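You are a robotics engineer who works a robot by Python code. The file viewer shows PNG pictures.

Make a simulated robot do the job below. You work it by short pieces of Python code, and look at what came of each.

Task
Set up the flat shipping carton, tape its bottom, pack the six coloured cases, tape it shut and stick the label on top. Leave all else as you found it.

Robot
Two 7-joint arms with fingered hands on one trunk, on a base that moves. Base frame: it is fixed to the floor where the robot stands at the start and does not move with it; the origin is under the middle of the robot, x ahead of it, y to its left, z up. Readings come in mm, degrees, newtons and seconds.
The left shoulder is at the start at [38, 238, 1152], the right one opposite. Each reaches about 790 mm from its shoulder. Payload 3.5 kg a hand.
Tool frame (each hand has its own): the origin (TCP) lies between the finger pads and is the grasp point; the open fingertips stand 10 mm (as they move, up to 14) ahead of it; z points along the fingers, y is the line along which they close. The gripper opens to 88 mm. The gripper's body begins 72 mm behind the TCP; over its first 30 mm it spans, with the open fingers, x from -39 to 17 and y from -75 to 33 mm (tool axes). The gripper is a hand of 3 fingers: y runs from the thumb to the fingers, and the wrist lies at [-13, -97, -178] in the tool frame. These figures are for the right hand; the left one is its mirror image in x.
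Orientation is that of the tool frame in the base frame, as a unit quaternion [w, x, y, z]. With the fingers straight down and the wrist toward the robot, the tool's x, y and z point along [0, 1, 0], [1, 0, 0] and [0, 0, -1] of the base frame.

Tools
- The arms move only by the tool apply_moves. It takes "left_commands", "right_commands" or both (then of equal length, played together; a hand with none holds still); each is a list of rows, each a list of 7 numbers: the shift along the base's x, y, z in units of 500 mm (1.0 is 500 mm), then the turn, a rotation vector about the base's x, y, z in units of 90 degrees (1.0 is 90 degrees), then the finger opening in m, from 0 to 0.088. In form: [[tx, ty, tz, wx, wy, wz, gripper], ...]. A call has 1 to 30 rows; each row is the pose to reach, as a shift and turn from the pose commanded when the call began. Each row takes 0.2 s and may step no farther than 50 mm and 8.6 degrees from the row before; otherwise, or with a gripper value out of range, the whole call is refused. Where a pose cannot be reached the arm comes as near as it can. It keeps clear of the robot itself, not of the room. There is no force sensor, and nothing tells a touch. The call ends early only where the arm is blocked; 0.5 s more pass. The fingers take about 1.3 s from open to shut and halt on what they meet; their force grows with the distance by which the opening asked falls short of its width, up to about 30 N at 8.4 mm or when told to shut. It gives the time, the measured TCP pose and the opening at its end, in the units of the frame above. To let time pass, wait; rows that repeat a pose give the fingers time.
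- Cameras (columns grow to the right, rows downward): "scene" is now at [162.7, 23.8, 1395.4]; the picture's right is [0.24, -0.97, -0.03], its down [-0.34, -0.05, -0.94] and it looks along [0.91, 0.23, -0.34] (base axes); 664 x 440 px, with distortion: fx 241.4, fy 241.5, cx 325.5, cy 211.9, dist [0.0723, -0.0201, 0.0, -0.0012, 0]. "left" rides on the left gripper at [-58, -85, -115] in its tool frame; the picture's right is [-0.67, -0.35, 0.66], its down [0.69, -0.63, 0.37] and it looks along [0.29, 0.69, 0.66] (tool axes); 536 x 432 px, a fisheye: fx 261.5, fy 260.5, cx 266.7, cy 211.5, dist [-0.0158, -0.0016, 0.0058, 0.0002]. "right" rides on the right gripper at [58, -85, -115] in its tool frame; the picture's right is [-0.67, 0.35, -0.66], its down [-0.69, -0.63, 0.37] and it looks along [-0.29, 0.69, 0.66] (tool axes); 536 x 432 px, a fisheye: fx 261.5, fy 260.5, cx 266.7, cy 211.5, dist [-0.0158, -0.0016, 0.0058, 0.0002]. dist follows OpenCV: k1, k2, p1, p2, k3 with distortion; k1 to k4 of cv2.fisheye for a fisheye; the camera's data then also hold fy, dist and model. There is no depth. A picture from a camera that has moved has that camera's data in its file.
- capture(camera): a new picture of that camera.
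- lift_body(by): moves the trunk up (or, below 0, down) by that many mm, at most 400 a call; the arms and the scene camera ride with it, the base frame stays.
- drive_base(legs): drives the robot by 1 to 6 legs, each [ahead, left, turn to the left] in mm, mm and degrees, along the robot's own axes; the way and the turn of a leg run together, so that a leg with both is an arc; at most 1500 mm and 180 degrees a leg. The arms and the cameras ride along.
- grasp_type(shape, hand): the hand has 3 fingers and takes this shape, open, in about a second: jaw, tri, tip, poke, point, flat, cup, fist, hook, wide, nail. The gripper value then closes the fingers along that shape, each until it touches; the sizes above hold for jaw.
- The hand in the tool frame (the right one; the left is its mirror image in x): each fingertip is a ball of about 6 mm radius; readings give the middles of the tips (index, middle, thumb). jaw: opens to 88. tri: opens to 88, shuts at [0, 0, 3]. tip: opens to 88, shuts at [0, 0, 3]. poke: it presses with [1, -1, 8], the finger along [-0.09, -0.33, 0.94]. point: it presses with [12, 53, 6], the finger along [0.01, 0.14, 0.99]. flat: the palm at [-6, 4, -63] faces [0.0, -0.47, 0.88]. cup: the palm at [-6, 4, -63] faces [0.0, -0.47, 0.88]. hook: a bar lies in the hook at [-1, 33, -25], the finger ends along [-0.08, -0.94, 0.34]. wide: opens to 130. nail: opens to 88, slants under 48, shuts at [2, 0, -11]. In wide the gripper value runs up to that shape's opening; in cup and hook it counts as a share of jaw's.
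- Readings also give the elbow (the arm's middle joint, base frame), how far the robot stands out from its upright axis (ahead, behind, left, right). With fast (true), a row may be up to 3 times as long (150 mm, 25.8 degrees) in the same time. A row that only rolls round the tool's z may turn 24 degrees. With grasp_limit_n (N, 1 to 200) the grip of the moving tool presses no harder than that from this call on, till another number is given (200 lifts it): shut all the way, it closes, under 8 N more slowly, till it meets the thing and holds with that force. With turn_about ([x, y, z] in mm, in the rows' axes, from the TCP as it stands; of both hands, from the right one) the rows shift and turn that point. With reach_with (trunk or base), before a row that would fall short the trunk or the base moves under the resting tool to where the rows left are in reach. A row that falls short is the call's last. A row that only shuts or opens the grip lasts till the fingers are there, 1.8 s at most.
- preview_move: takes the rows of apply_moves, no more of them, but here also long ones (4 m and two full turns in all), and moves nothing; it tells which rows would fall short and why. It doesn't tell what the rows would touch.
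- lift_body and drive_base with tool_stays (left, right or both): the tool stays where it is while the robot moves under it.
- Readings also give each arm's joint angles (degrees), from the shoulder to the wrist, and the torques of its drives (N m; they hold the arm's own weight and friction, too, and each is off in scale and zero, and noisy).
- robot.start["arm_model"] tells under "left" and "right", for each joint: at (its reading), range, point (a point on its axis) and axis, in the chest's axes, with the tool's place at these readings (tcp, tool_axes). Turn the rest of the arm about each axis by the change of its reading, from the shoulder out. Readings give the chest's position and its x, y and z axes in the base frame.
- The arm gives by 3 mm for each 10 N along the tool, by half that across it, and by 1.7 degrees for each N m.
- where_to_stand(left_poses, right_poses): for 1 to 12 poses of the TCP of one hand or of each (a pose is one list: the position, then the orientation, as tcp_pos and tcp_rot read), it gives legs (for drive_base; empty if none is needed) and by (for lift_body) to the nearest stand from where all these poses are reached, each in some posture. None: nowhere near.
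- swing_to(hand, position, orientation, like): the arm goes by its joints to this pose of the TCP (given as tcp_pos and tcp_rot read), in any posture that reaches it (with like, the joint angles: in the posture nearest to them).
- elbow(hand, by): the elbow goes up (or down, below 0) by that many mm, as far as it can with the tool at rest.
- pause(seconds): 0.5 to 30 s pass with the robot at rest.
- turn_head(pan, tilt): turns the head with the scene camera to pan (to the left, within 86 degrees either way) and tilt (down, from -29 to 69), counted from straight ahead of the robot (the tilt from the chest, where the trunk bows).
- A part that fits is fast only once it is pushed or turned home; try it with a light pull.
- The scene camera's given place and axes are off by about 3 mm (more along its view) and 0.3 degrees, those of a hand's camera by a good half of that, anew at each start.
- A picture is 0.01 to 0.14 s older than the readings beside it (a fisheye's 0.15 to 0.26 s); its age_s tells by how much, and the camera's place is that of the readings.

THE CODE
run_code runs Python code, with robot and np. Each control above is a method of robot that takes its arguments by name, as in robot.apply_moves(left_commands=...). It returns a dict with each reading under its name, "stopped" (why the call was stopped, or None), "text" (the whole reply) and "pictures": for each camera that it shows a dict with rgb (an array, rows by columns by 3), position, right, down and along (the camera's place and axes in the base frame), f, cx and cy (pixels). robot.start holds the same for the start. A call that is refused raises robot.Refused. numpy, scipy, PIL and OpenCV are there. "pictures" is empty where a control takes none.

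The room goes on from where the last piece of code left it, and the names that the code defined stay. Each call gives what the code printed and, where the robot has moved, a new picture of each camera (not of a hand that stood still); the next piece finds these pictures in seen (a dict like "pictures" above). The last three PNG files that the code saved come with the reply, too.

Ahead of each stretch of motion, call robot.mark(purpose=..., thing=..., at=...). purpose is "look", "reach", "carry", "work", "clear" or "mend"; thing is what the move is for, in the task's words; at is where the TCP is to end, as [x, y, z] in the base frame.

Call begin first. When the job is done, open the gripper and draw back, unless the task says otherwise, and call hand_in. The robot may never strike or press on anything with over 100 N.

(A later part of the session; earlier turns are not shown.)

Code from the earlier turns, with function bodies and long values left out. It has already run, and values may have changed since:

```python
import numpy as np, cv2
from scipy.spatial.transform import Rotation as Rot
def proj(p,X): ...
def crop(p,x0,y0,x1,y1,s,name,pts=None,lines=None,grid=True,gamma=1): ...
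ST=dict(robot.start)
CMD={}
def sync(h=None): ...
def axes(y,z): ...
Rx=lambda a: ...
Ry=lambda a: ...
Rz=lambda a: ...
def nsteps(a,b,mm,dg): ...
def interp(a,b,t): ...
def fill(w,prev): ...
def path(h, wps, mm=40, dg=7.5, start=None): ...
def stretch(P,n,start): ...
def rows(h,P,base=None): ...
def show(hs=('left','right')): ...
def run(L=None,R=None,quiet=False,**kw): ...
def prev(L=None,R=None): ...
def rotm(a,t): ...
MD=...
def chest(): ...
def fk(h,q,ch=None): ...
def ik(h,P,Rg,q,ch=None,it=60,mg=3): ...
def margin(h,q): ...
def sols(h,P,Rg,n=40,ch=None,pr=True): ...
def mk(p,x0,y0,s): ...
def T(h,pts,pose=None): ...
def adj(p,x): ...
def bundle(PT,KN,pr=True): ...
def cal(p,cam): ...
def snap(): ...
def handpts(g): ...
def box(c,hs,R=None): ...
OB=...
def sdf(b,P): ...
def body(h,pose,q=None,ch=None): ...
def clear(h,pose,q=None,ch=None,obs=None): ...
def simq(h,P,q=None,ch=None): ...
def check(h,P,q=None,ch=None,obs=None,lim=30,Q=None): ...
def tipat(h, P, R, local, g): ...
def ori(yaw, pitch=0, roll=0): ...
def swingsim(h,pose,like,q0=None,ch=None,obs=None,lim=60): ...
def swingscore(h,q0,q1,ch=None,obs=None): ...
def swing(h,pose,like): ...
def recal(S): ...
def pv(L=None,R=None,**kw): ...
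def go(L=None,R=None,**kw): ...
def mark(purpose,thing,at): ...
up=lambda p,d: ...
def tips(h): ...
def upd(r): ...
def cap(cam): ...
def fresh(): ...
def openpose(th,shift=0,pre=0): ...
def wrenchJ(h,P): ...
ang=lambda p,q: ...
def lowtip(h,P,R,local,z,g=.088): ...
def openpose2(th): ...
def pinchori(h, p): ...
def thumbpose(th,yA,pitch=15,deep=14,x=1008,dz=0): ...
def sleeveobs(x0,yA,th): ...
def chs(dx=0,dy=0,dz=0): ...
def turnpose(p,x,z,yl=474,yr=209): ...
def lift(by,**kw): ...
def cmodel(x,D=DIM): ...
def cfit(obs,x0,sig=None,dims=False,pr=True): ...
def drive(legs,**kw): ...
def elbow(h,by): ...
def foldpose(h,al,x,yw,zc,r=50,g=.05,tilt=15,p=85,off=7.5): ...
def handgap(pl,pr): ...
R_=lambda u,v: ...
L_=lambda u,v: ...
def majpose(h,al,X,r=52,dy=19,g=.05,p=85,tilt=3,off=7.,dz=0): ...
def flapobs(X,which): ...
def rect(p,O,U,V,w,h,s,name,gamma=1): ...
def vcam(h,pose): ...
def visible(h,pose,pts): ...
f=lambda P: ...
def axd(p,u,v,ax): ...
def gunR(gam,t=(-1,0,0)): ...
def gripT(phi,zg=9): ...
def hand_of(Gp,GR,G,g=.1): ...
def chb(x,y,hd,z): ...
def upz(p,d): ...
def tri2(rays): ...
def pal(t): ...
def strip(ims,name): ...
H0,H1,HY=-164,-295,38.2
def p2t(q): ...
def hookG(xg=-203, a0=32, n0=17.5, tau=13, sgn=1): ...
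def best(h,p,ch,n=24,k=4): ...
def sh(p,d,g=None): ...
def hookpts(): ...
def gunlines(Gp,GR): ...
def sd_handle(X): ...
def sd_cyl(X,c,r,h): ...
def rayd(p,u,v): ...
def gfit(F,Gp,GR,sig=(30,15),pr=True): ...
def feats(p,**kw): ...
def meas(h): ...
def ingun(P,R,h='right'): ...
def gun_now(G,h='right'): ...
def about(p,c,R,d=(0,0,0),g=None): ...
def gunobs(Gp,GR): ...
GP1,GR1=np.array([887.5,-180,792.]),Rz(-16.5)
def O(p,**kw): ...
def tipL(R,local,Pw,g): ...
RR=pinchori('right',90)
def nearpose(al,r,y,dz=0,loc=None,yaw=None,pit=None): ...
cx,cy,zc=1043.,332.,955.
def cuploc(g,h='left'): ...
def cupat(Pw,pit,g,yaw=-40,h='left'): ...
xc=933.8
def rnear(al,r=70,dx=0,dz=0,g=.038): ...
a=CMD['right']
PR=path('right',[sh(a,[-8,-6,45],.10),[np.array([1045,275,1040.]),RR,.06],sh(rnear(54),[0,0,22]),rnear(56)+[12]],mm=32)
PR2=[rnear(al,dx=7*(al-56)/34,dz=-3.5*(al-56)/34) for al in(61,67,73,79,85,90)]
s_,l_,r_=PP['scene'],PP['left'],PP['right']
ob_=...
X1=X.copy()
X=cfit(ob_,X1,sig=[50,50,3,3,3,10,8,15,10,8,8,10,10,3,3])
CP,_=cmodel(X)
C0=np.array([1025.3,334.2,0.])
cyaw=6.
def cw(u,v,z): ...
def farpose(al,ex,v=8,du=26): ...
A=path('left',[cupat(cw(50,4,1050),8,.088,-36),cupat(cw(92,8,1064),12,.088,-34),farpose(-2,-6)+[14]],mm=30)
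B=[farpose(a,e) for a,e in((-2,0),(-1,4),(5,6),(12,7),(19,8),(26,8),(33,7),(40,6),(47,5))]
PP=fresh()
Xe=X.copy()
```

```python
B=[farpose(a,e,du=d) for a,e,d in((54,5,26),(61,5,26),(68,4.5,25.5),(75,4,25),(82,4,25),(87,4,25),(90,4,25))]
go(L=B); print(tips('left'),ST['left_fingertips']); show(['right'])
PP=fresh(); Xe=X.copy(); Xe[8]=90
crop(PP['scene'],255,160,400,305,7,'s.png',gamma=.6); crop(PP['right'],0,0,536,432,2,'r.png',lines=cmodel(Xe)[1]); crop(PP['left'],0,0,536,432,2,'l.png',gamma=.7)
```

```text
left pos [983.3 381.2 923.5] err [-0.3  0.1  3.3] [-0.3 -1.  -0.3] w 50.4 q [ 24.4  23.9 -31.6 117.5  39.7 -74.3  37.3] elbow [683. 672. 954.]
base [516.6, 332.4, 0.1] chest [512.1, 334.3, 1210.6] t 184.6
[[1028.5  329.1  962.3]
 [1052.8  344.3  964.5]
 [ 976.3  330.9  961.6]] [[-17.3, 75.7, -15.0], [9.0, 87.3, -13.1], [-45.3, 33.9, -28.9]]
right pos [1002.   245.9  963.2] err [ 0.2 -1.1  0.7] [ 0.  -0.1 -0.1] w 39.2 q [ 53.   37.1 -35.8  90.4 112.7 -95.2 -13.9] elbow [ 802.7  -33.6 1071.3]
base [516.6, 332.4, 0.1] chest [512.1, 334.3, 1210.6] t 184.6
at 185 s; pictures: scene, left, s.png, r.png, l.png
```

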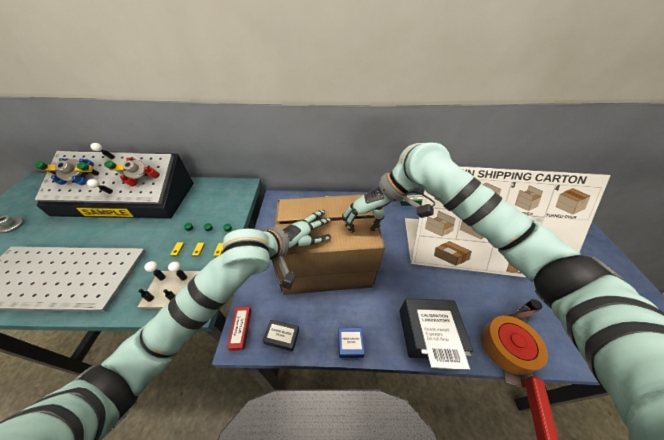

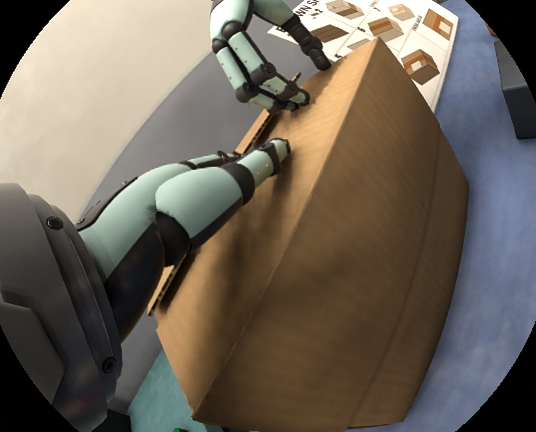

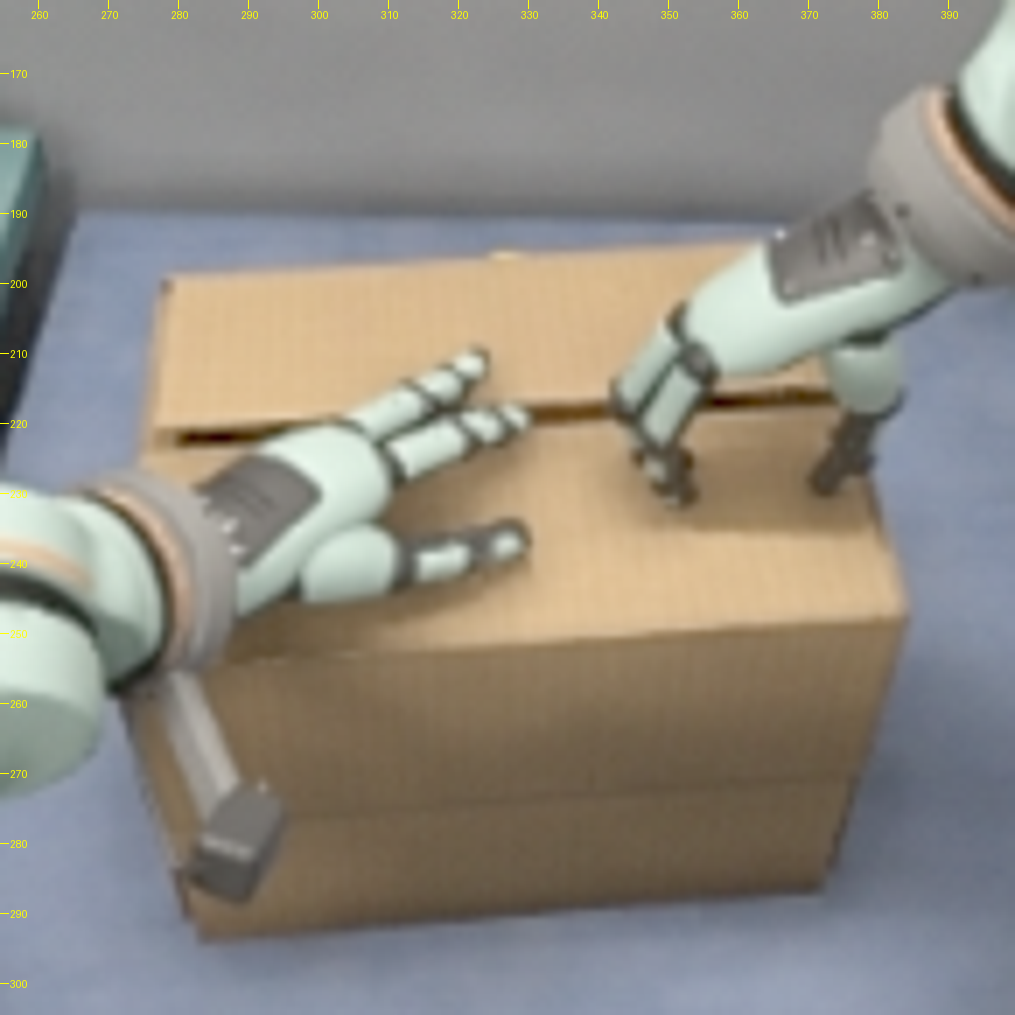

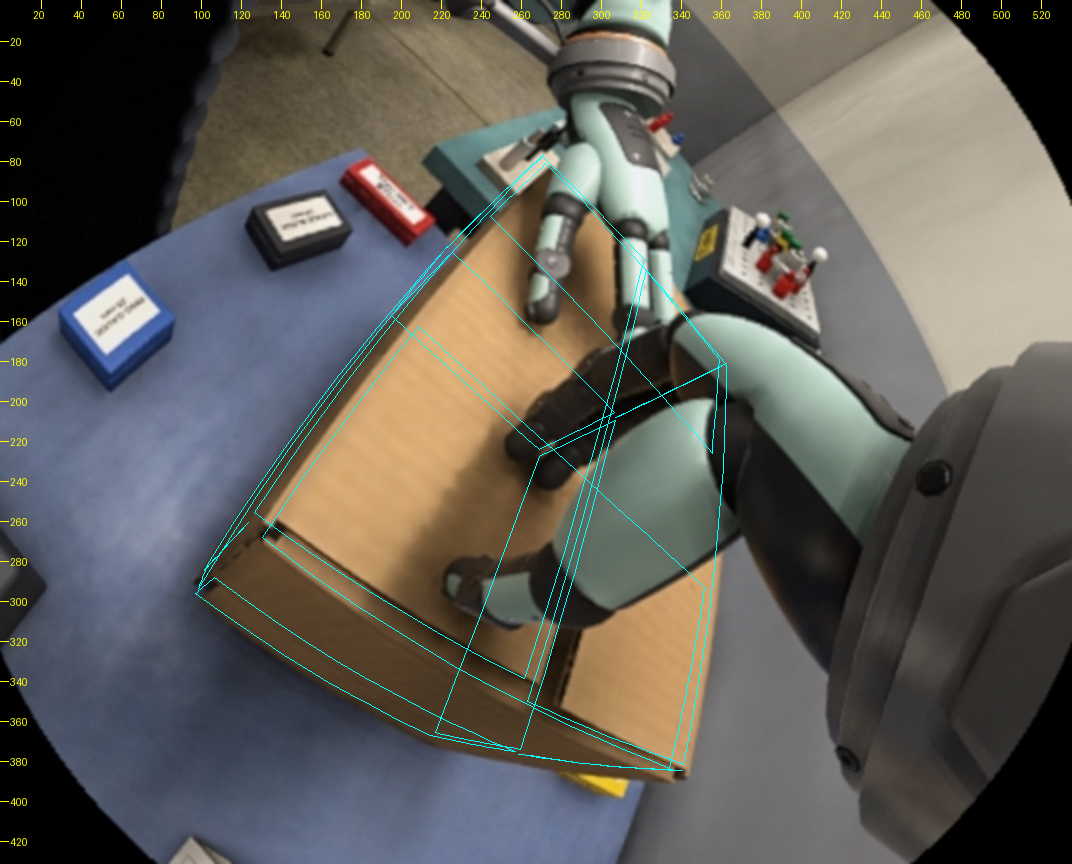

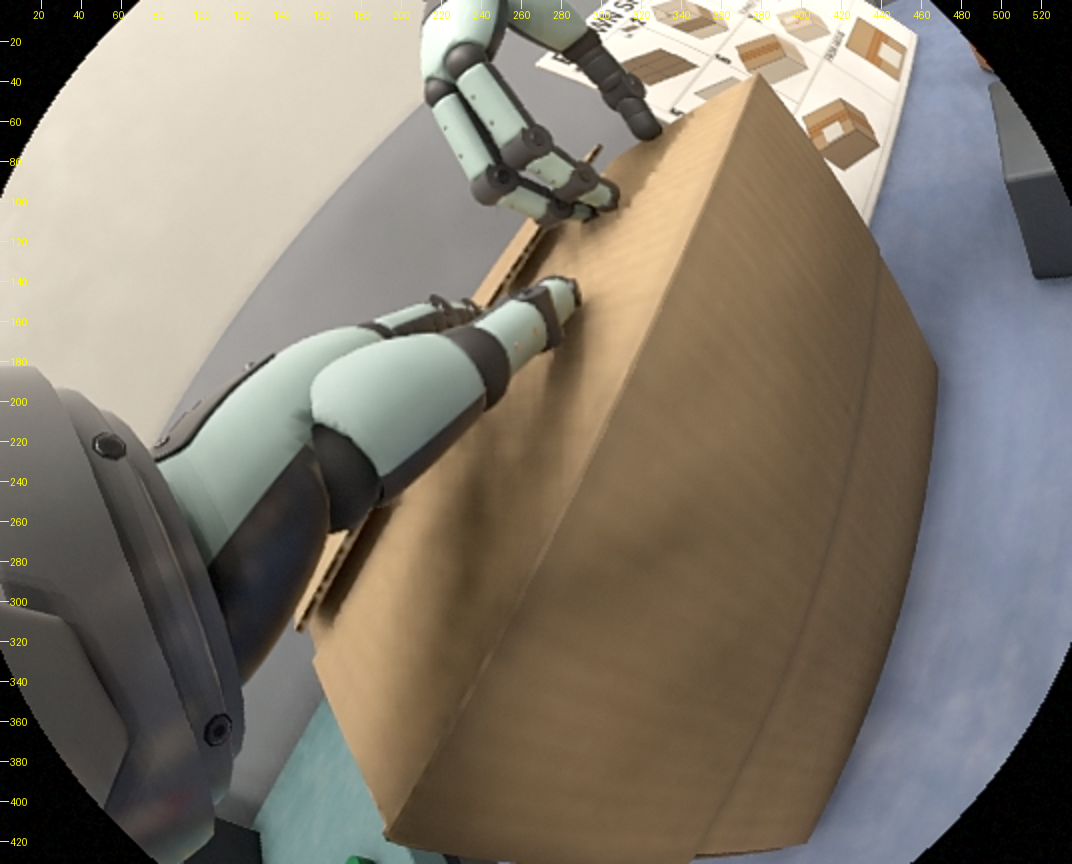

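```python
def penG(th=28,xg=-197):
    t=np.radians(th); return np.array([xg,HY,0.]),axes([0,0,1],[np.cos(t),np.sin(t),0])
GN=penG(); pg=hand_of(GP1,GR1,GN,.058)
pre=sh(pg,GR1.apply([-6,-55,0]))
a=CMD['right']; f=lambda t:interp(a,pre,t)[1]
PR=path('right',[sh(a,[-4,-8,45]),[np.array([860,40,1005.]),f(.45),.05,48],[np.array([715,-150,905.]),f(.9),.058,48],pre+[30]])
ob3={k:OB[k] for k in('table','disp','card')}; ob3.update(gunobs(GP1,GR1)); ob3['carton']=box([1025,334,858],[94,133,98],Rz(6))
Q=check('right',PR,obs=ob3,lim=50); print(pv(R=PR+[pg]))
tv=Rz(6).apply([0,-1,0])
for nm,v,z,gam in(('start',146,904,0),('edge',135,968,5),('mid',0,968,25),('edge2',-133,968,50),('end',-146,904,55)):
    p=hand_of(cw(0,v,z),gunR(gam,tv),GN); print(nm,p[0].round(),T('right',np.array([[-13,-97,-178.],[58,-85,-115]]),p).round().tolist()); best('right',p,None,k=3)
```

```text
right n 20 ik err 0.384 @ 17 margin 3 qend [   4.   27.  104.    5.  161. -161.  -68.]
  clear: {'table': (44, 'thumb', 19), 'handle': (26, 'fore', 17), 'plate': (41, 'thumb', 19), 'roll': (45, 'thumb', 17), 'carton': (19, 'mid', 0)}
right hand would fall short: row 15, 16, 17, 18, 19, 20, 21 (row 15: joint 5 at its end (1 is at the shoulder); short by 31.0 mm and 6.0 degrees; another posture of the arm reaches the last pose; with reach_with the robot looks for a place from which the rows are in reach)
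right fingertips at the last pose, as now bent (base frame): [[711.0, -83.0, 816.0], [714.0, -97.0, 816.0], [711.0, -88.0, 765.0]]
start [1006.  517. 1101.] [[920.0, 413.0, 1252.0], [922.0, 506.0, 1230.0]]
     [ 121.   20. -102.   86.   86.  -45.  124.] m 43 elb [ 841.  157. 1355.]
     [  70.   -3.  -34.   84.   58. -106.  103.] m 20 elb [ 829.  189. 1097.]
     [ 143.    8. -132.   85.  101.  -12.  120.] m 15 elb [ 769.  235. 1420.]
edge [1009.  489. 1168.] [[924.0, 372.0, 1310.0], [926.0, 466.0, 1296.0]]
     [ 84.  16. -45.  90.  77. -95. 113.] m 39 elb [ 869.  119. 1185.]
     [ 100.   27.  -67.   91. -137.   73. -104.] m 27 elb [ 869.   93. 1273.]
     [  69.  -14.  -12.   89.   55. -121.   96.] m 9 elb [ 806.  230. 1089.]
mid [1030.  286. 1163.] [[950.0, 127.0, 1259.0], [952.0, 220.0, 1278.0]]
     [ 61.  53. -36. 109.  89. -62.  92.] m 35 elb [ 796.  -90. 1151.]
     [101.  69. -92. 111.  89. -20.  92.] m 33 elb [ 781.  -99. 1316.]
     [  54.   40.  -21.  109. -137.   79. -134.] m 27 elb [ 800.  -50. 1090.]
edge2 [1052.   76. 1124.] [[974.0, -110.0, 1148.0], [978.0, -32.0, 1205.0]]
     [ 33.  36.  14.  87. 123. -88.  56.] m 41 elb [ 723.  -71. 1016.]
     [ 68.  83. -78.  88.   2.  46. 143.] m 29 elb [ 708. -171. 1238.]
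     [ 46.  77. -45.  88. -25.  45. 163.] m 9 elb [ 696. -175. 1180.]
end [1055.   50. 1048.] [[977.0, -137.0, 1057.0], [982.0, -65.0, 1120.0]]
     [ 46.  72. -57.  76. -10.  55. 140.] m 32 elb [ 708. -164. 1154.]
     [ 28.  42.   3.  75. 139. -77.  34.] m 25 elb [ 696.  -96. 1018.]
     [  49.    6.   62.   76.  112. -141.   65.] m 23 elb [ 784.   70. 1008.]
at 185 s; pictures: scene
```

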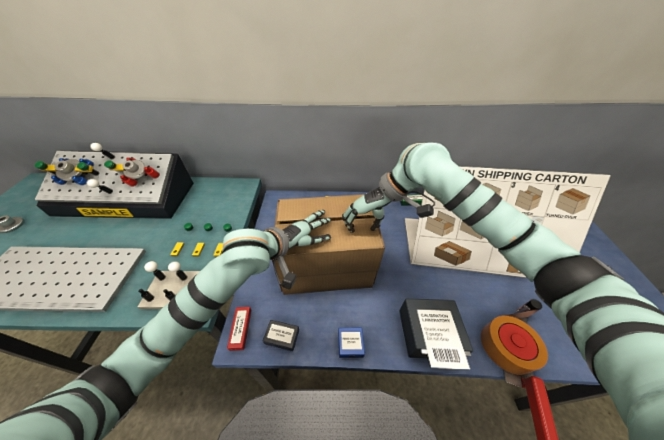

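```python
for dz in(0,-80):
    print(dz); sols('right',pg[0],pg[1],n=40,ch=chs(0,0,dz))
p=hand_of(cw(0,146,904),gunR(0,tv),GN); print('start, low trunk'); best('right',p,chs(0,0,-80))
```

```text
0
[  -7.    3.   64.   47. -106.  149.   -9.] m 15 elbow [502.  49. 913.]
[ -18.   19.   14.   46. -135. -132.  -99.] m 29 elbow [454.  -8. 939.]
[-19.  20.  11.  46. -49. 132. -18.] m 32 elbow [453. -13. 941.]
[-19.  29. -11.  46. -32. 135. -29.] m 29 elbow [455. -46. 956.]
[ -17.   34.  -24.   46.  -97. -139. -111.] m 25 elbow [464. -64. 964.]
[-15.  37. -34.  46. -19. 144. -45.] m 20 elbow [472. -76. 969.]
[ -11.   42.  -49.   46.  -66. -154. -108.] m 10 elbow [489. -90. 975.]
[ -9.  43. -57.  47. -16. 161. -66.] m 3 elbow [499. -96. 977.]
-80
[   9.  -10.  101.   79. -132.  160.   12.] m 4 elbow [567. 118. 827.]
[-31.  14.  23.  78. -41. 106.   7.] m 35 elbow [385.  22. 881.]
[ -32.   16.   20.   78. -151. -106. -108.] m 13 elbow [382.  13. 886.]
[-32.  44. -19.  78.  -7. 117. -30.] m 34 elbow [ 401. -101.  946.]
[ -18.   62.  -56.   79.  -68. -144. -131.] m 20 elbow [ 477. -158.  975.]
[-10.  65. -70.  79.  -8. 159. -82.] m 5 elbow [ 507. -167.  979.]
[  -9.   65.  -71.   79.  -47. -160. -121.] m 4 elbow [ 508. -167.  979.]
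start, low trunk
     [ 137.   21. -112.   82.  112.  -36.  107.] m 33 elb [ 792.  173. 1347.]
     [  81.   -4.  -27.   81.   67. -116.  106.] m 19 elb [ 842.  206. 1069.]
     [ 150.   13. -131.   82.  -46.   19. -108.] m 16 elb [ 745.  220. 1373.]
     [ 154.    8. -138.   82.  -14.   16. -131.] m 9 elb [ 724.  243. 1376.]
at 185 s; pictures: none, as the robot has not moved
```

```python
def gpose(pin,R,g=0.):  # hand pose from pinch point and gun rotation
    return [np.array(pin,float),R*GN[1],g]
S0=hand_of(cw(0,175,904),gunR(0,tv),GN,0.)
def carry(mode):
    W_=[upz(pg,60)]
    if mode==0: W_+=[gpose([730,-90,1000],Rz(-12)*Ry(35)),gpose([800,-40,1130],Rz(-5)*Ry(75)),gpose([900,150,1250],Rz(3)*Ry(90)),upz(S0,120),S0]
    if mode==1: W_+=[gpose([730,-120,1000],Rz(15)*Ry(35)),gpose([800,-40,1130],Rz(25)*Ry(75)),gpose([900,150,1250],Rz(15)*Ry(90)),upz(S0,120),S0]
    if mode==2: W_+=[gpose([730,-120,1000],Rz(-40)*Ry(35)),gpose([800,-40,1130],Rz(-40)*Ry(75)),gpose([900,150,1250],Rz(-10)*Ry(90)),upz(S0,120),S0]
    return path('right',W_,start=pg,mm=25,dg=5)
TP=[hand_of(cw(0,v,z),gunR(gam,tv),GN) for v,z,gam in((146,904,0),(146,950,0),(135,968,5),(70,968,15),(0,968,25),(-70,968,38),(-133,968,50),(-146,904,55))]
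for q0 in([-18,19,14,46,-135,-132,-99],[-19,20,11,46,-49,132,-18],[-15,37,-34,46,-19,144,-45],[-17,34,-24,46,-97,-139,-111]):
    for mode in range(3):
        P=carry(mode); P2=P+path('right',TP,start=S0,mm=25,dg=5); Q,E=simq('right',P2,q0); n=len(P)
        print(q0[4:],mode,'err',E[:n].max().round(3),E[n:].max().round(3),'marg',round(min(margin('right',q) for q in Q)),'start',Q[n-1].round(),'end',Q[-1].round())
```

```text
[-135, -132, -99] 0 err 1.298 0.997 marg 3 start [ -63.  144.  105.  130. -137.   43.  -93.] end [ -63.  125.   55.  104.  -17.   22. -169.]
[-135, -132, -99] 1 err 1.282 1.251 marg 3 start [ -63.  144.   86.  131. -144.   34.  -75.] end [ -63.  125.   55.  104.  -17.   22. -169.]
[-135, -132, -99] 2 err 1.307 1.272 marg 3 start [ -63.  144.   87.  131. -144.   35.  -76.] end [ -63.  125.   55.  104.  -17.   22. -169.]
[-49, 132, -18] 0 err 1.249 1.105 marg 3 start [-63. 144.  84. 127.  79. -36. 112.] end [-63. 123.  56. 107. 161. -19.  32.]
[-49, 132, -18] 1 err 1.308 1.053 marg 3 start [-63. 144.  80. 124.  73. -28. 112.] end [-63. 123.  56. 108. 161. -16.  30.]
[-49, 132, -18] 2 err 1.301 1.115 marg 3 start [-63. 144.  84. 132.  64. -39. 131.] end [-63. 123.  56. 107. 161. -19.  31.]
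[-19, 144, -45] 0 err 1.249 1.105 marg 3 start [-63. 144.  84. 127.  79. -36. 112.] end [-63. 122.  53. 115. 144.  -4.  38.]
[-19, 144, -45] 1 err 1.308 1.053 marg 3 start [-63. 144.  80. 124.  73. -28. 112.] end [-63. 123.  55. 110. 161. -13.  28.]
[-19, 144, -45] 2 err 2.332 2.3 marg 3 start [-58. 144.  11. 141.  31. 161. -60.] end [-63. 144.  22.  91.  51.  68. 101.]
[-97, -139, -111] 0 err 1.307 1.272 marg 3 start [ -63.  144.   87.  131. -144.   35.  -76.] end [ -63.  125.   55.  104.  -17.   22. -169.]
[-97, -139, -111] 1 err 1.282 1.251 marg 3 start [ -63.  144.   86.  131. -144.   34.  -75.] end [ -63.  125.   55.  104.  -17.   22. -169.]
[-97, -139, -111] 2 err 1.307 1.272 marg 3 start [ -63.  144.   87.  131. -144.   35.  -76.] end [ -63.  125.   55.  104.  -17.   22. -169.]
at 185 s; pictures: none, as the robot has not moved
```

```python
def ikn(h,P,Rg,q,ch=None,it=25,qn=(40,35,-30)):
    m=MD[h]; q=np.array(q,float); Rg=Rg.as_matrix(); lo=m['rng'][:,0]+2; hi=m['rng'][:,1]-2; mid=(lo+hi)/2; hw=(hi-lo)/2
    for i in range(it):
        p,R,pts,axs=fk(h,q,ch); e=np.r_[(P-p)/300,Rot.from_matrix(Rg@R.T).as_rotvec()]
        J=np.vstack([np.cross(axs,p-pts).T/300,axs.T]); Jp=J.T@np.linalg.inv(J@J.T+2e-4*np.eye(6)); dq=Jp@e
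        if i<8:
            g=-3*((q-mid)/hw)**7; g[2]-=(q[2]-qn[2])/120; dq+=(np.eye(7)-Jp@J)@np.clip(g,-1,1)*.05
        elif np.linalg.norm(e)<2e-3: break
        dq*=min(1,0.25/max(np.abs(dq).max(),1e-9)); q=np.clip(q+np.degrees(dq),lo,hi)
    return q,np.linalg.norm(e)
def simn(h,P,q=None,ch=None):
    q=np.array(ST[h+'_joint angles'] if q is None else q,float); Q=[];E=[]
    for p in P:
        q,e=ikn(h,p[0],p[1],q,ch); Q.append(q);E.append(e)
    return np.array(Q),np.array(E)
def carry(yw):
    return path('right',[upz(pg,60),gpose([760,-110,990],Rz(-12+yw)*Ry(35)),gpose([860,-60,1110],Rz(-5+yw)*Ry(75)),gpose([940,150,1250],Rz(3+yw/2)*Ry(90)),upz(S0,120),S0],start=pg,mm=25,dg=5)
for q0 in([-18,19,14,46,-135,-132,-99],[-19,20,11,46,-49,132,-18]):
    for yw in(-30,0,30):
        P=carry(yw); P2=P+path('right',TP,start=S0,mm=25,dg=5); Q,E=simn('right',P2,q0); n=len(P)
        print(q0[4:],yw,'err',E[:n].max().round(3),E[n:].max().round(3),'marg',round(min(margin('right',q) for q in Q)),'maxstep',np.abs(np.diff(Q,axis=0)).max().round()); print(Q[[4,10,16,22,n-1,-1]].round().tolist())
```

```text
[-135, -132, -99] -30 err 1.455 1.396 marg 2 maxstep 28.0
[[-39.0, 40.0, -10.0, 89.0, -118.0, -96.0, -140.0], [-55.0, 22.0, 16.0, 131.0, -128.0, -26.0, -170.0], [-37.0, 25.0, 38.0, 142.0, -162.0, 56.0, -151.0], [-31.0, 80.0, 50.0, 142.0, -143.0, 77.0, -117.0], [-64.0, 145.0, 85.0, 109.0, -139.0, 61.0, -67.0], [-64.0, 133.0, 69.0, 84.0, 13.0, 65.0, -170.0]]
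[-135, -132, -99] 0 err 1.516 1.396 marg 2 maxstep 57.0
[[-39.0, 45.0, -11.0, 88.0, -119.0, -98.0, -136.0], [-64.0, 68.0, 13.0, 120.0, -110.0, -59.0, -145.0], [-64.0, 71.0, 57.0, 135.0, -162.0, -9.0, -84.0], [-64.0, 73.0, 94.0, 132.0, -162.0, -43.0, -10.0], [-63.0, 145.0, 85.0, 109.0, -139.0, 60.0, -66.0], [-64.0, 133.0, 69.0, 84.0, 13.0, 65.0, -170.0]]
[-135, -132, -99] 30 err 1.516 1.396 marg 2 maxstep 46.0
[[-36.0, 47.0, -13.0, 82.0, -120.0, -104.0, -129.0], [-43.0, 91.0, -23.0, 99.0, -101.0, -99.0, -126.0], [-22.0, 131.0, -47.0, 113.0, -90.0, -93.0, -113.0], [-2.0, 145.0, -38.0, 115.0, -119.0, -63.0, -78.0], [-63.0, 145.0, 85.0, 109.0, -139.0, 60.0, -66.0], [-64.0, 133.0, 69.0, 84.0, 13.0, 65.0, -170.0]]
[-49, 132, -18] -30 err 1.457 1.481 marg 2 maxstep 139.0
[[-40.0, 26.0, 5.0, 89.0, -11.0, 88.0, -1.0], [-54.0, 20.0, 17.0, 131.0, 36.0, 25.0, 0.0], [-35.0, 22.0, 39.0, 142.0, 49.0, -59.0, 55.0], [-22.0, 76.0, 45.0, 142.0, 84.0, -84.0, 105.0], [-64.0, 145.0, 86.0, 109.0, 74.0, -62.0, 146.0], [-64.0, 145.0, 22.0, 72.0, 51.0, 95.0, 92.0]]
[-49, 132, -18] 0 err 1.014 0.997 marg 2 maxstep 47.0
[[-40.0, 31.0, 5.0, 88.0, -13.0, 90.0, 2.0], [-61.0, 53.0, 19.0, 120.0, 22.0, 45.0, 25.0], [-64.0, 71.0, 54.0, 134.0, -13.0, 7.0, 116.0], [-30.0, 84.0, 50.0, 131.0, -102.0, 59.0, 170.0], [60.0, -10.0, -26.0, 94.0, -162.0, 99.0, 170.0], [31.0, 26.0, 25.0, 75.0, -117.0, 99.0, 166.0]]
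[-49, 132, -18] 30 err 1.507 1.481 marg 2 maxstep 139.0
[[-37.0, 34.0, 3.0, 82.0, -19.0, 98.0, 1.0], [-50.0, 69.0, 4.0, 99.0, 1.0, 81.0, 20.0], [-62.0, 78.0, 36.0, 111.0, -13.0, 55.0, 75.0], [-36.0, 86.0, 44.0, 113.0, -62.0, 63.0, 143.0], [-64.0, 145.0, 86.0, 109.0, 74.0, -62.0, 146.0], [-64.0, 145.0, 22.0, 72.0, 51.0, 95.0, 92.0]]
at 185 s; pictures: none, as the robot has not moved
```

```python
GPTS=np.array([[0,0,-24],[0,0,24],[-106,60,0],[-295,38,0],[-50,20,0]],float); GRAD=np.array([14,14,60,18,30.])
def gun_of(p,G): R=p[1]*G[1].inv(); return np.array(p[0])-R.apply(G[0]),R
def gclear(p,G,obs):
    P,R=gun_of(p,G); Xg=R.apply(GPTS)+P; return {n:int((sdf(b,Xg)-GRAD).min()) for n,b in obs.items()}
ob4={k:OB[k] for k in('table','disp','card')}; ob4['carton']=ob3['carton']
def jpath(q0,q1,n=12,ch=None,h='right',g=0.):
    out=[]
    for q in np.linspace(q0,q1,n+1):
        p,R,_,_=fk(h,q,ch); out.append([p,Rot.from_matrix(R),g])
    return out
L1=upz(pg,110); qa,_=ikn('right',L1[0],L1[1],[-19,20,11,46,-49,132,-18],qn=(0,0,0))
H1=gpose(cw(0,-60,1240),gunR(0,tv)); qb,_=ikn('right',H1[0],H1[1],[70,40,-40,100,85,-70,100]); print(qa.round(),qb.round())
for p in jpath(qa,qb):
    P,R=gun_of(p,GN); print(p[0].round(),'nose',P.round(),'x',R.apply([1,0,0]).round(2),'y',R.apply([0,1,0]).round(2),{k:v for k,v in gclear(p,GN,ob4).items() if v<60})
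print('swing to the pre-grasp'); 
a=sh(CMD['right'],[-4,-8,60]); q0,_=ikn('right',a[0],a[1],ST['right_joint angles'])
pr2=upz(sh(pre,[0,-20,0]),60); qp,_=ikn('right',pr2[0],pr2[1],[-19,20,11,46,-49,132,-18],qn=(0,0,0)); print(q0.round(),qp.round())
swingsim('right',pr2,qp,q0=q0,obs=ob3)
for p in jpath(q0,qp): print(p[0].round(),p[1].apply([0,0,1]).round(2))
```

```text
[-37.  19.  16.  86. -29.  99.   6.] [ 86.  53. -42. 101. 105. -93.  97.]
[709. -87. 902.] nose [ 888. -180.  902.] x [ 1.  -0.3  0. ] y [0.3 1.  0. ] {}
[804. -81. 912.] nose [ 985. -167.  900.] x [ 1.  -0.2 -0. ] y [0.2 1.  0.1] {'card': 45}
[893. -65. 934.] nose [1078. -135.  903.] x [ 1.  -0.2 -0.1] y [0.2 0.9 0.2] {'card': -9}
[973. -37. 964.] nose [1162.  -83.  913.] x [ 1.  -0.1 -0.2] y [0.1 0.9 0.4] {'card': -20}
[1042.    3. 1001.] nose [1228.  -12.  929.] x [ 1.   0.1 -0.3] y [0.1 0.9 0.5] {'card': -49}
[1094.   53. 1042.] nose [1271.   73.  948.] x [ 0.9  0.3 -0.4] y [-0.   0.8  0.6] {'card': -21}
[1128.  110. 1083.] nose [1284.  160.  967.] x [ 0.8  0.4 -0.5] y [-0.1  0.8  0.6] {'card': 53}
[1142.  167. 1121.] nose [1270.  238.  983.] x [ 0.6  0.5 -0.6] y [-0.1  0.8  0.6] {}
[1138.  218. 1153.] nose [1233.  296.  994.] x [ 0.5  0.6 -0.7] y [-0.1  0.8  0.6] {}
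[1120.  257. 1179.] nose [1183.  324. 1001.] x [ 0.3  0.5 -0.8] y [-0.1  0.9  0.5] {'carton': 40}
[1093.  280. 1201.] nose [1129.  321. 1007.] x [ 0.1  0.4 -0.9] y [-0.1  0.9  0.4] {'carton': 32}
[1063.  286. 1219.] nose [1078.  290. 1019.] x [ 0.1  0.2 -1. ] y [-0.1  1.   0.2] {'carton': 47}
[1032.  275. 1240.] nose [1036.  237. 1043.] x [ 0.  0. -1.] y [-0.1  1.   0. ] {}
swing to the pre-grasp
[  58.   41.  -35.   93.  120. -100.   -8.] [-26.  27.  16.  56. -38. 125.  -4.]
right q1 [-26.  27.  16.  56. -38. 125.  -4.] e 0.0 dev 286.0 sink 2.0 bbox [ 688. -163.  850.] [1157.  241. 1022.]
  clear: {'table': (-26, 'fore', 19), 'disp': (47, 'cam', 14), 'card': (-13, 'thumb', 9), 'handle': (-20, 'fore', 17), 'plate': (-21, 'cam', 20), 'roll': (-47, 'fore', 16), 'carton': (12, 'thumb', 4)}
[ 998.  239. 1022.] [ 0.  0. -1.]
[1043.  238. 1000.] [ 0.   0.2 -1. ]
[1092.  213.  978.] [ 0.2  0.3 -0.9]
[1133.  164.  954.] [ 0.3  0.4 -0.9]
[1155.   99.  931.] [ 0.5  0.3 -0.8]
[1153.   26.  910.] [ 0.7  0.2 -0.7]
[1127.  -42.  894.] [ 0.8  0.1 -0.6]
[1080.  -98.  881.] [ 0.9 -0.  -0.4]
[1018. -135.  871.] [ 1.  -0.1 -0.3]
[ 945. -156.  862.] [ 1.  -0.1 -0.1]
[ 864. -163.  854.] [ 1.  -0.  -0.1]
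[ 778. -162.  850.] [ 1.   0.1 -0. ]
[ 688. -158.  852.] [ 1.   0.2 -0. ]
at 185 s; pictures: none, as the robot has not moved
```

```python
WR=np.array([-13,-97,-178.])
def wpose(w,Rg,g=0.): R=Rg*GN[1]; return [np.array(w,float)-R.apply(WR),R,g]
def carryW(yw=0,g=0.,dx=0):
    return [sh(pg,[0,0,45],g),wpose([635+dx,-140,840],Rz(-14+yw*.5)*Ry(8),g),wpose([715+dx,-135,970],Rz(-10+yw)*Ry(25),g),wpose([800+dx,-100,1120],Rz(-5+yw)*Ry(55),g),wpose([880,20,1270],Rz(yw*.5)*Ry(80),g),gpose(cw(0,60,1215),gunR(0,tv),g)]
for yw in(-25,0,25):
    P=path('right',carryW(yw)+[upz(S0,110),S0],start=pg,mm=25,dg=5); Q,E=simn('right',P,[-19,20,11,46,-49,132,-18])
    cl={}
    for p in P[2:-8]:
        for k,v in gclear(p,GN,ob4).items(): cl[k]=min(cl.get(k,999),v)
    print(yw,'err',E.max().round(3),'marg',round(min(margin('right',q) for q in Q)),'step',np.abs(np.diff(Q,axis=0)).max().round(),cl); print(Q[::6].round().tolist())
    Wp=carryW(yw,.058); a=CMD['right']
    trip=[sh(a,[-4,-8,60]),sh(Wp[3],[0,-20,0]),sh(Wp[2],[0,-30,0]),sh(Wp[1],[-10,-50,0]),pre,pg]+Wp+[upz(S0,110),S0]
    print(robot.preview_move(right_commands=rows('right',path('right',trip,mm=140,dg=25)))['text'][:400])
```

```text
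-25 err 0.0 marg 16 step 16.0 {'table': 27, 'disp': 64, 'card': -16, 'carton': 7}
[[-24.0, 21.0, 10.0, 57.0, -40.0, 123.0, -12.0], [-30.0, 31.0, 5.0, 89.0, 0.0, 76.0, -1.0], [-26.0, 35.0, 15.0, 110.0, 42.0, 25.0, -4.0], [-3.0, 22.0, 31.0, 124.0, 48.0, -48.0, 26.0], [12.0, 46.0, 15.0, 128.0, 61.0, -83.0, 71.0], [43.0, 62.0, -12.0, 123.0, 84.0, -94.0, 97.0], [70.0, 51.0, -34.0, 116.0, 90.0, -100.0, 110.0], [88.0, 32.0, -43.0, 97.0, 93.0, -100.0, 110.0], [97.0, 11.0, -47.0, 78.0, 84.0, -98.0, 113.0], [84.0, 5.0, -52.0, 79.0, 67.0, -91.0, 112.0]]
every row is in reach
right fingertips at the last pose, as now bent (base frame): [[1027.0, 553.0, 1100.0], [1028.0, 541.0, 1093.0], [977.0, 543.0, 1099.0]]
0 err 0.0 marg 17 step 10.0 {'table': 27, 'disp': 53, 'card': -16, 'carton': 2}
[[-24.0, 21.0, 10.0, 57.0, -40.0, 123.0, -12.0], [-31.0, 35.0, 2.0, 89.0, -6.0, 81.0, 2.0], [-28.0, 54.0, 5.0, 112.0, 32.0, 33.0, 14.0], [-14.0, 61.0, 13.0, 123.0, 61.0, -21.0, 35.0], [25.0, 80.0, -10.0, 126.0, 77.0, -55.0, 75.0], [65.0, 64.0, -35.0, 121.0, 89.0, -83.0, 98.0], [85.0, 42.0, -45.0, 105.0, 93.0, -95.0, 109.0], [95.0, 20.0, -48.0, 86.0, 88.0, -98.0, 113.0], [90.0, 7.0, -51.0, 78.0, 74.0, -93.0, 113.0]]
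every row is in reach
right fingertips at the last pose, as now bent (base frame): [[1027.0, 553.0, 1100.0], [1028.0, 541.0, 1093.0], [977.0, 543.0, 1099.0]]
25 err 0.521 marg 2 step 77.0 {'table': 27, 'disp': 21, 'card': 17, 'carton': -2}
[[-24.0, 21.0, 10.0, 57.0, -40.0, 123.0, -12.0], [-31.0, 38.0, -2.0, 89.0, -12.0, 86.0, 5.0], [-28.0, 69.0, -6.0, 112.0, 15.0, 53.0, 24.0], [-18.0, 98.0, -7.0, 123.0, 44.0, 25.0, 43.0], [148.0, 88.0, -145.0, 127.0, 30.0, -1.0, 111.0], [145.0, 62.0, -136.0, 118.0, 84.0, -13.0, 97.0], [113.0, 46.0, -80.0, 97.0, 100.0, -65.0, 106.0], [106.0, 19.0, -62.0, 78.0, 91.0, -84.0, 114.0], [88.0, 8.0, -58.0, 79.0, 71.0, -86.0, 114.0]]
right hand would fall short: row 8, 9, 10, 11, 12 (row 8: joint 5 at its end (1 is at the shoulder); short by 83.0 mm and 9.0 degrees; another posture of the arm reaches the last pose; with reach_with the robot looks for a place from which the rows are in reach)
right fingertips at the last pose, as now bent (base frame): [[1027.0, 553.0, 1100.0], [1028.0, 541.0, 1093.0], [977.0, 543.0, 1099.0]]
at 185 s; pictures: scene
```

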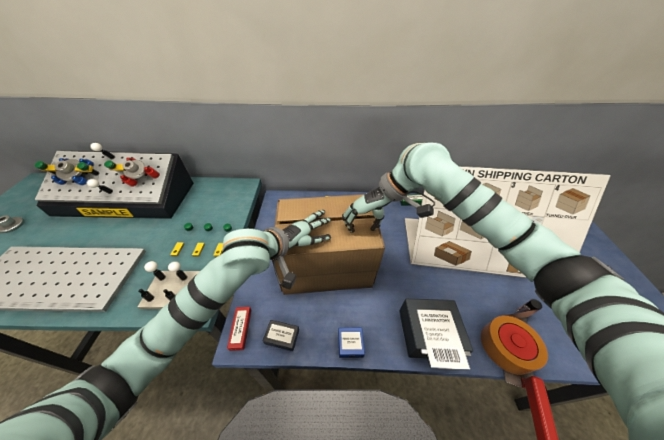

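```python
Wp=carryW(-10,.058,dx=-20); a=CMD['right']
PR=path('right',[sh(a,[-4,-8,70]),sh(Wp[3],[0,-10,0])+[48],sh(Wp[2],[0,-35,0])+[48],sh(Wp[1],[-10,-55,0])+[48],pre+[30]])
Q,E=simn('right',PR); print(E.max(),Q[-1].round()); check('right',PR,obs=ob3,lim=50,Q=Q)
LB=cupat(cw(27.75,8,962.5-10.5),13,.062,-34)
PL=path('left',[LB],mm=4); PL=PL+[LB]*(len(PR)-len(PL))
print(len(PR),pv(PL,PR))
```

```text
0.01038407419707864 [-11.  30.  -5.  25. -56. 162. -41.]
  clear: {'table': (32, 'thumb', 28), 'handle': (16, 'cam', 24), 'plate': (36, 'thumb', 28), 'roll': (25, 'thumb', 26), 'carton': (32, 'mid', 0)}
30 every row is in reach
left fingertips at the last pose, as now bent (base frame): [[1030.0, 330.0, 952.0], [1054.0, 345.0, 955.0], [978.0, 331.0, 955.0]]
right fingertips at the last pose, as now bent (base frame): [[690.0, -134.0, 816.0], [692.0, -148.0, 816.0], [690.0, -139.0, 765.0]]
at 185 s; pictures: scene
```

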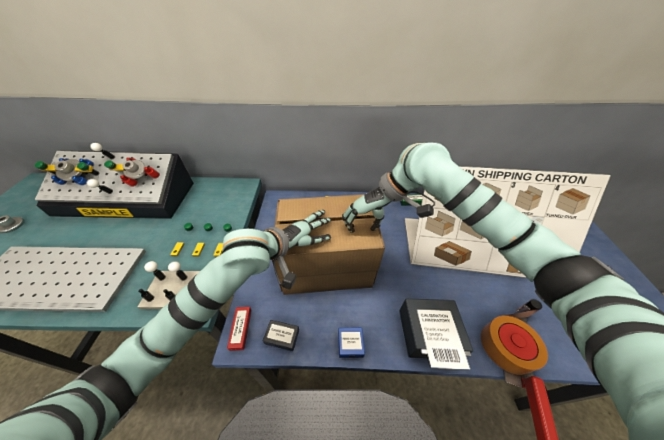

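```python
pre=sh(pg,GR1.apply([-4,-46,0]))
PR=path('right',[sh(a,[-4,-8,70]),sh(Wp[3],[0,-10,0])+[48],sh(Wp[2],[0,-35,0])+[48],sh(Wp[1],[-10,-60,0])+[48],pre+[30]])
PL=path('left',[LB],mm=4); PL=PL+[LB]*(len(PR)-len(PL))
mark('reach','tape gun',pg[0])
go(PL,PR); print(tips('left'),tips('right'))
PP=fresh(); gl=gunlines(GP1,GR1)
crop(PP['scene'],255,160,400,305,7,'s.png',gamma=.6); crop(PP['right'],0,0,536,432,2,'r.png',lines=gl,gamma=.7); crop(PP['left'],0,0,536,432,2,'l.png',gamma=.7)
```

```text
left pos [981.2 380.5 924.5] err [-0.8 -1.7  6.7] [-0.6 -0.6 -0.1] w 43.8 q [ 25.9  23.6 -31.4 116.5  43.1 -78.5  39. ] elbow [692.8 667.2 954.6]
right pos [ 693.2 -131.2  788.9] err [ 0.6 -0.8 -3.1] [ 0.2  0.3 -0.1] w 55.3 q [-12.8  29.4  -5.2  28.8 -49.2 155.3 -36.4] elbow [487.3 -52.4 952.1]
base [516.7, 332.4, 0.1] chest [509.2, 334.2, 1211.4] t 192.5
[[1030.6  327.8  961.1]
 [1050.8  343.3  959.4]
 [ 976.2  329.2  961.7]] [[ 695.5 -126.   822.5]
 [ 697.7 -139.5  822.9]
 [ 694.7 -130.4  753.9]]
Traceback (most recent call last):
  File "code144", line 7, in <module>
    PP=fresh(); gl=gunlines(GP1,GR1)
                   ~~~~~~~~^^^^^^^^^
  File "code112", line 14, in gunlines
    L.append(np.array([[H0,HY+y,-15],[H1,HY+y,-15],[H1,HY+y,15],[H0,HY+y,15],[H0,HY+y,-15]]))
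             ~~~~~~~~^^^^^^^^^^^^^^^^^^^^^^^^^^^^^^^^^^^^^^^^^^^^^^^^^^^^^^^^^^^^^^^^^^^^^^^
ValueError: setting an array element with a sequence. The requested array has an inhomogeneous shape after 2 dimensions. The detected shape was (5, 3) + inhomogeneous part.
at 192 s; pictures: scene, right, left
```

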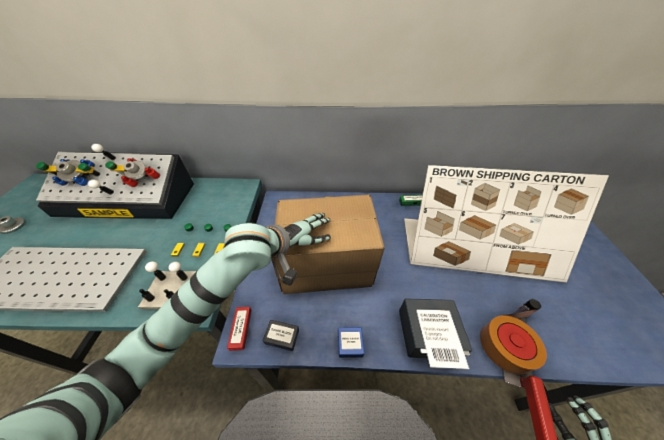

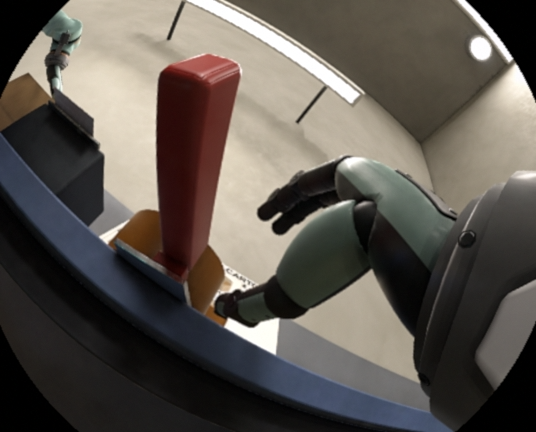

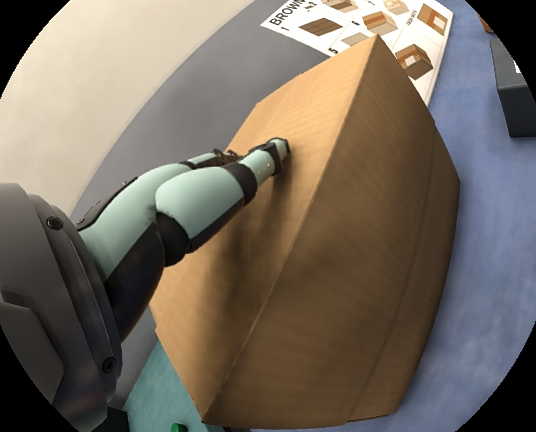

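```python
H1=-295; gl=gunlines(GP1,GR1)
crop(PP['scene'],470,280,640,440,6,'s.png',lines=gl,pts=tips('right')); crop(PP['right'],80,30,400,360,3,'r.png',lines=gl,gamma=.7,pts=tips('right'))
```

```text
at 192 s; pictures: s.png, r.png
```

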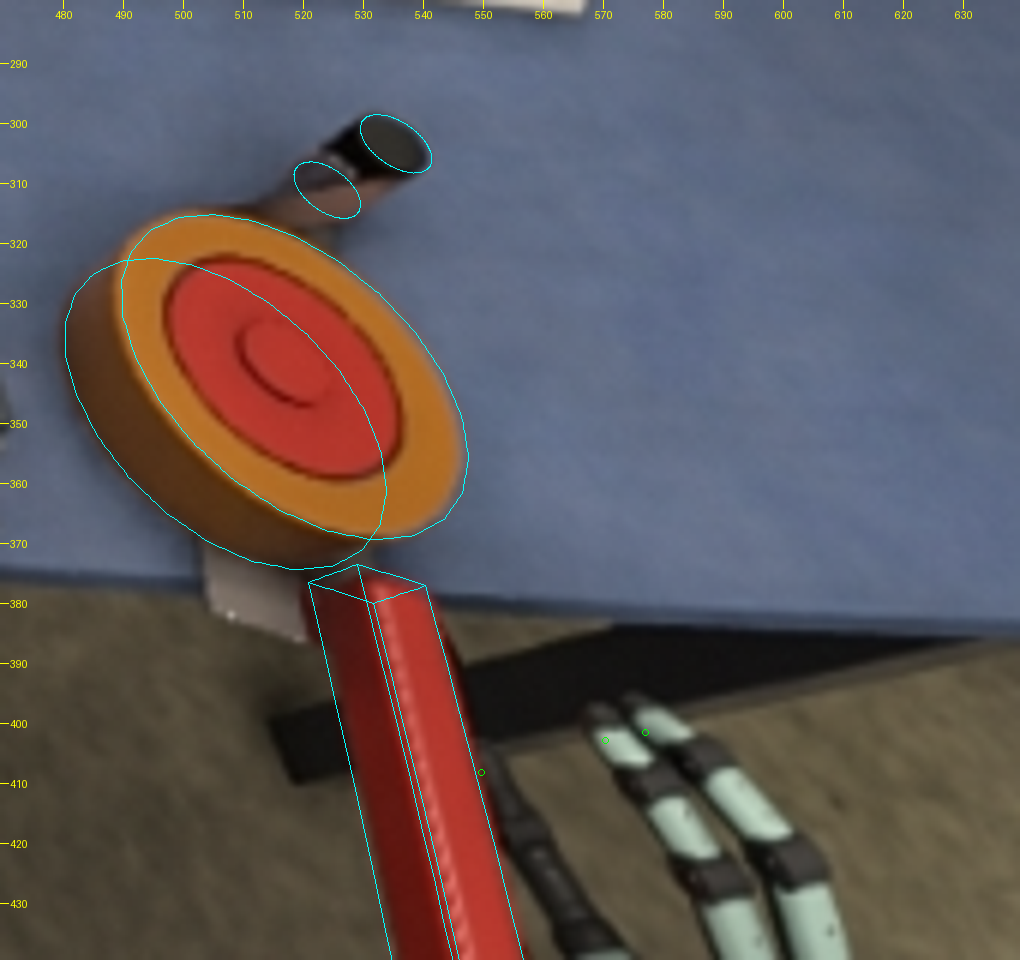

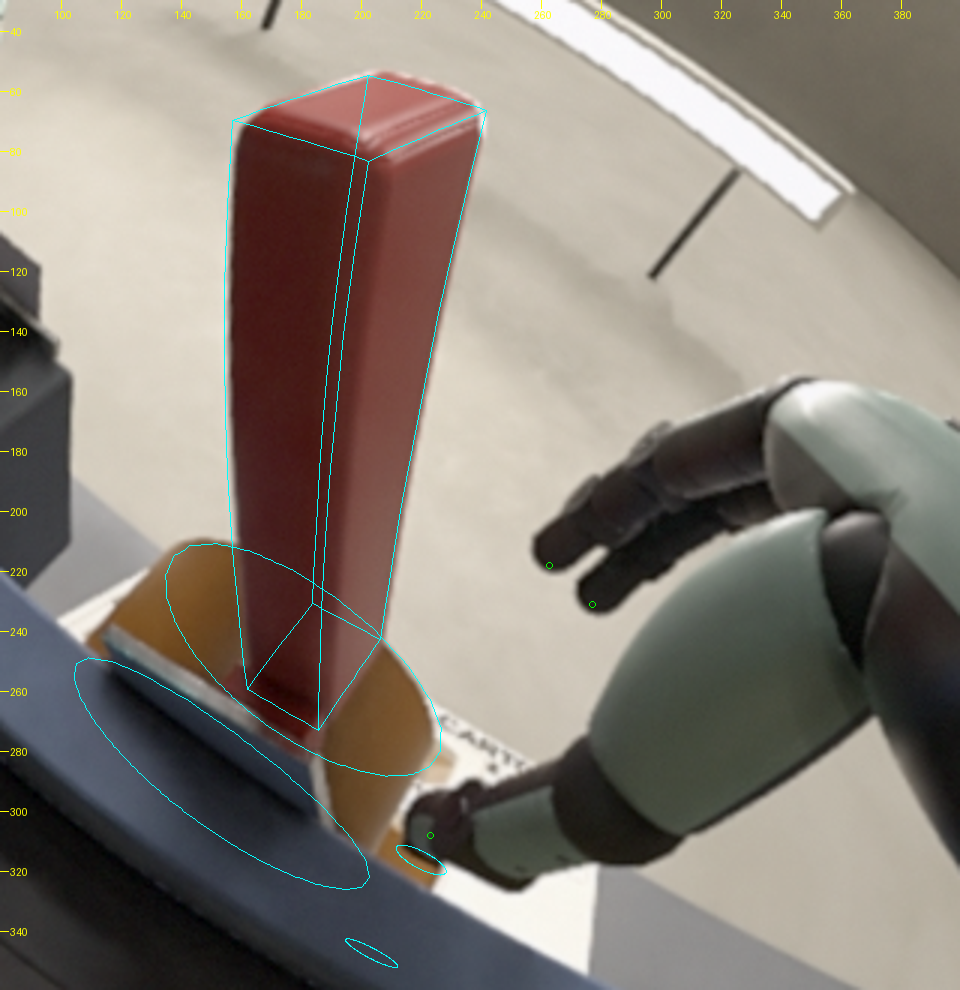

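```python
p=PP['right']; t=tips('right')
print(proj(p,t).round(1).tolist(),proj(p['raw'],t).round(1).tolist())
crop(p,205,190,305,330,8,'r.png',gamma=.5,pts=t)
```

```text
[[262.8, 218.0], [277.0, 230.9], [222.8, 308.0]] [[264.5, 220.9], [278.5, 233.7], [225.5, 310.5]]
at 192 s; pictures: r.png
```

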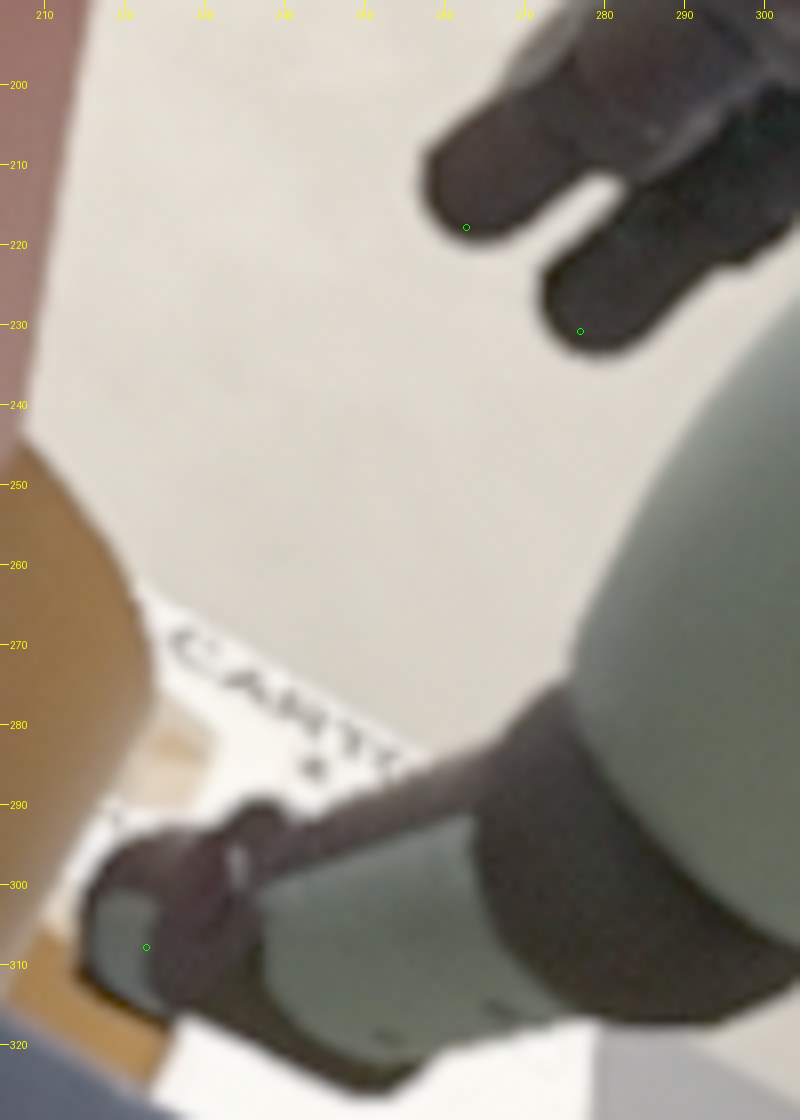

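```python
r=upd(robot.turn_head(pan=-45,tilt=58))
near=sh(pg,GR1.apply([-1,-7,2.5]))
run(R=path('right',[near],mm=14)); print(tips('right'))
PP=fresh()
q=proj(PP['scene'],np.array([[670,-90,792.]]))[0]; print(q)
x0,y0=int(q[0])-75,int(q[1])-75
crop(PP['scene'],x0,y0,x0+150,min(y0+150,440),7,'s.png',lines=gl,pts=tips('right'),gamma=.8); crop(PP['right'],130,30,450,360,3,'r.png',lines=gl,gamma=.7,pts=tips('right'))
```

```text
right pos [707.2 -95.  792.4] err [ 0.7 -1.2 -2.1] [ 0.   0.2 -0.3] w 55.3 q [-18.8  27.4  -5.4  44.6 -35.9 135.4 -26.6] elbow [454.5 -40.2 954.6]
base [516.7, 332.4, 0.1] chest [509.2, 334.4, 1211.4] t 195.1
[[ 709.5  -89.7  826. ]
 [ 711.7 -103.2  826.4]
 [ 708.7  -94.4  757.4]]
[387.7 217.1]
at 195 s; pictures: scene, right, left, s.png, r.png
```

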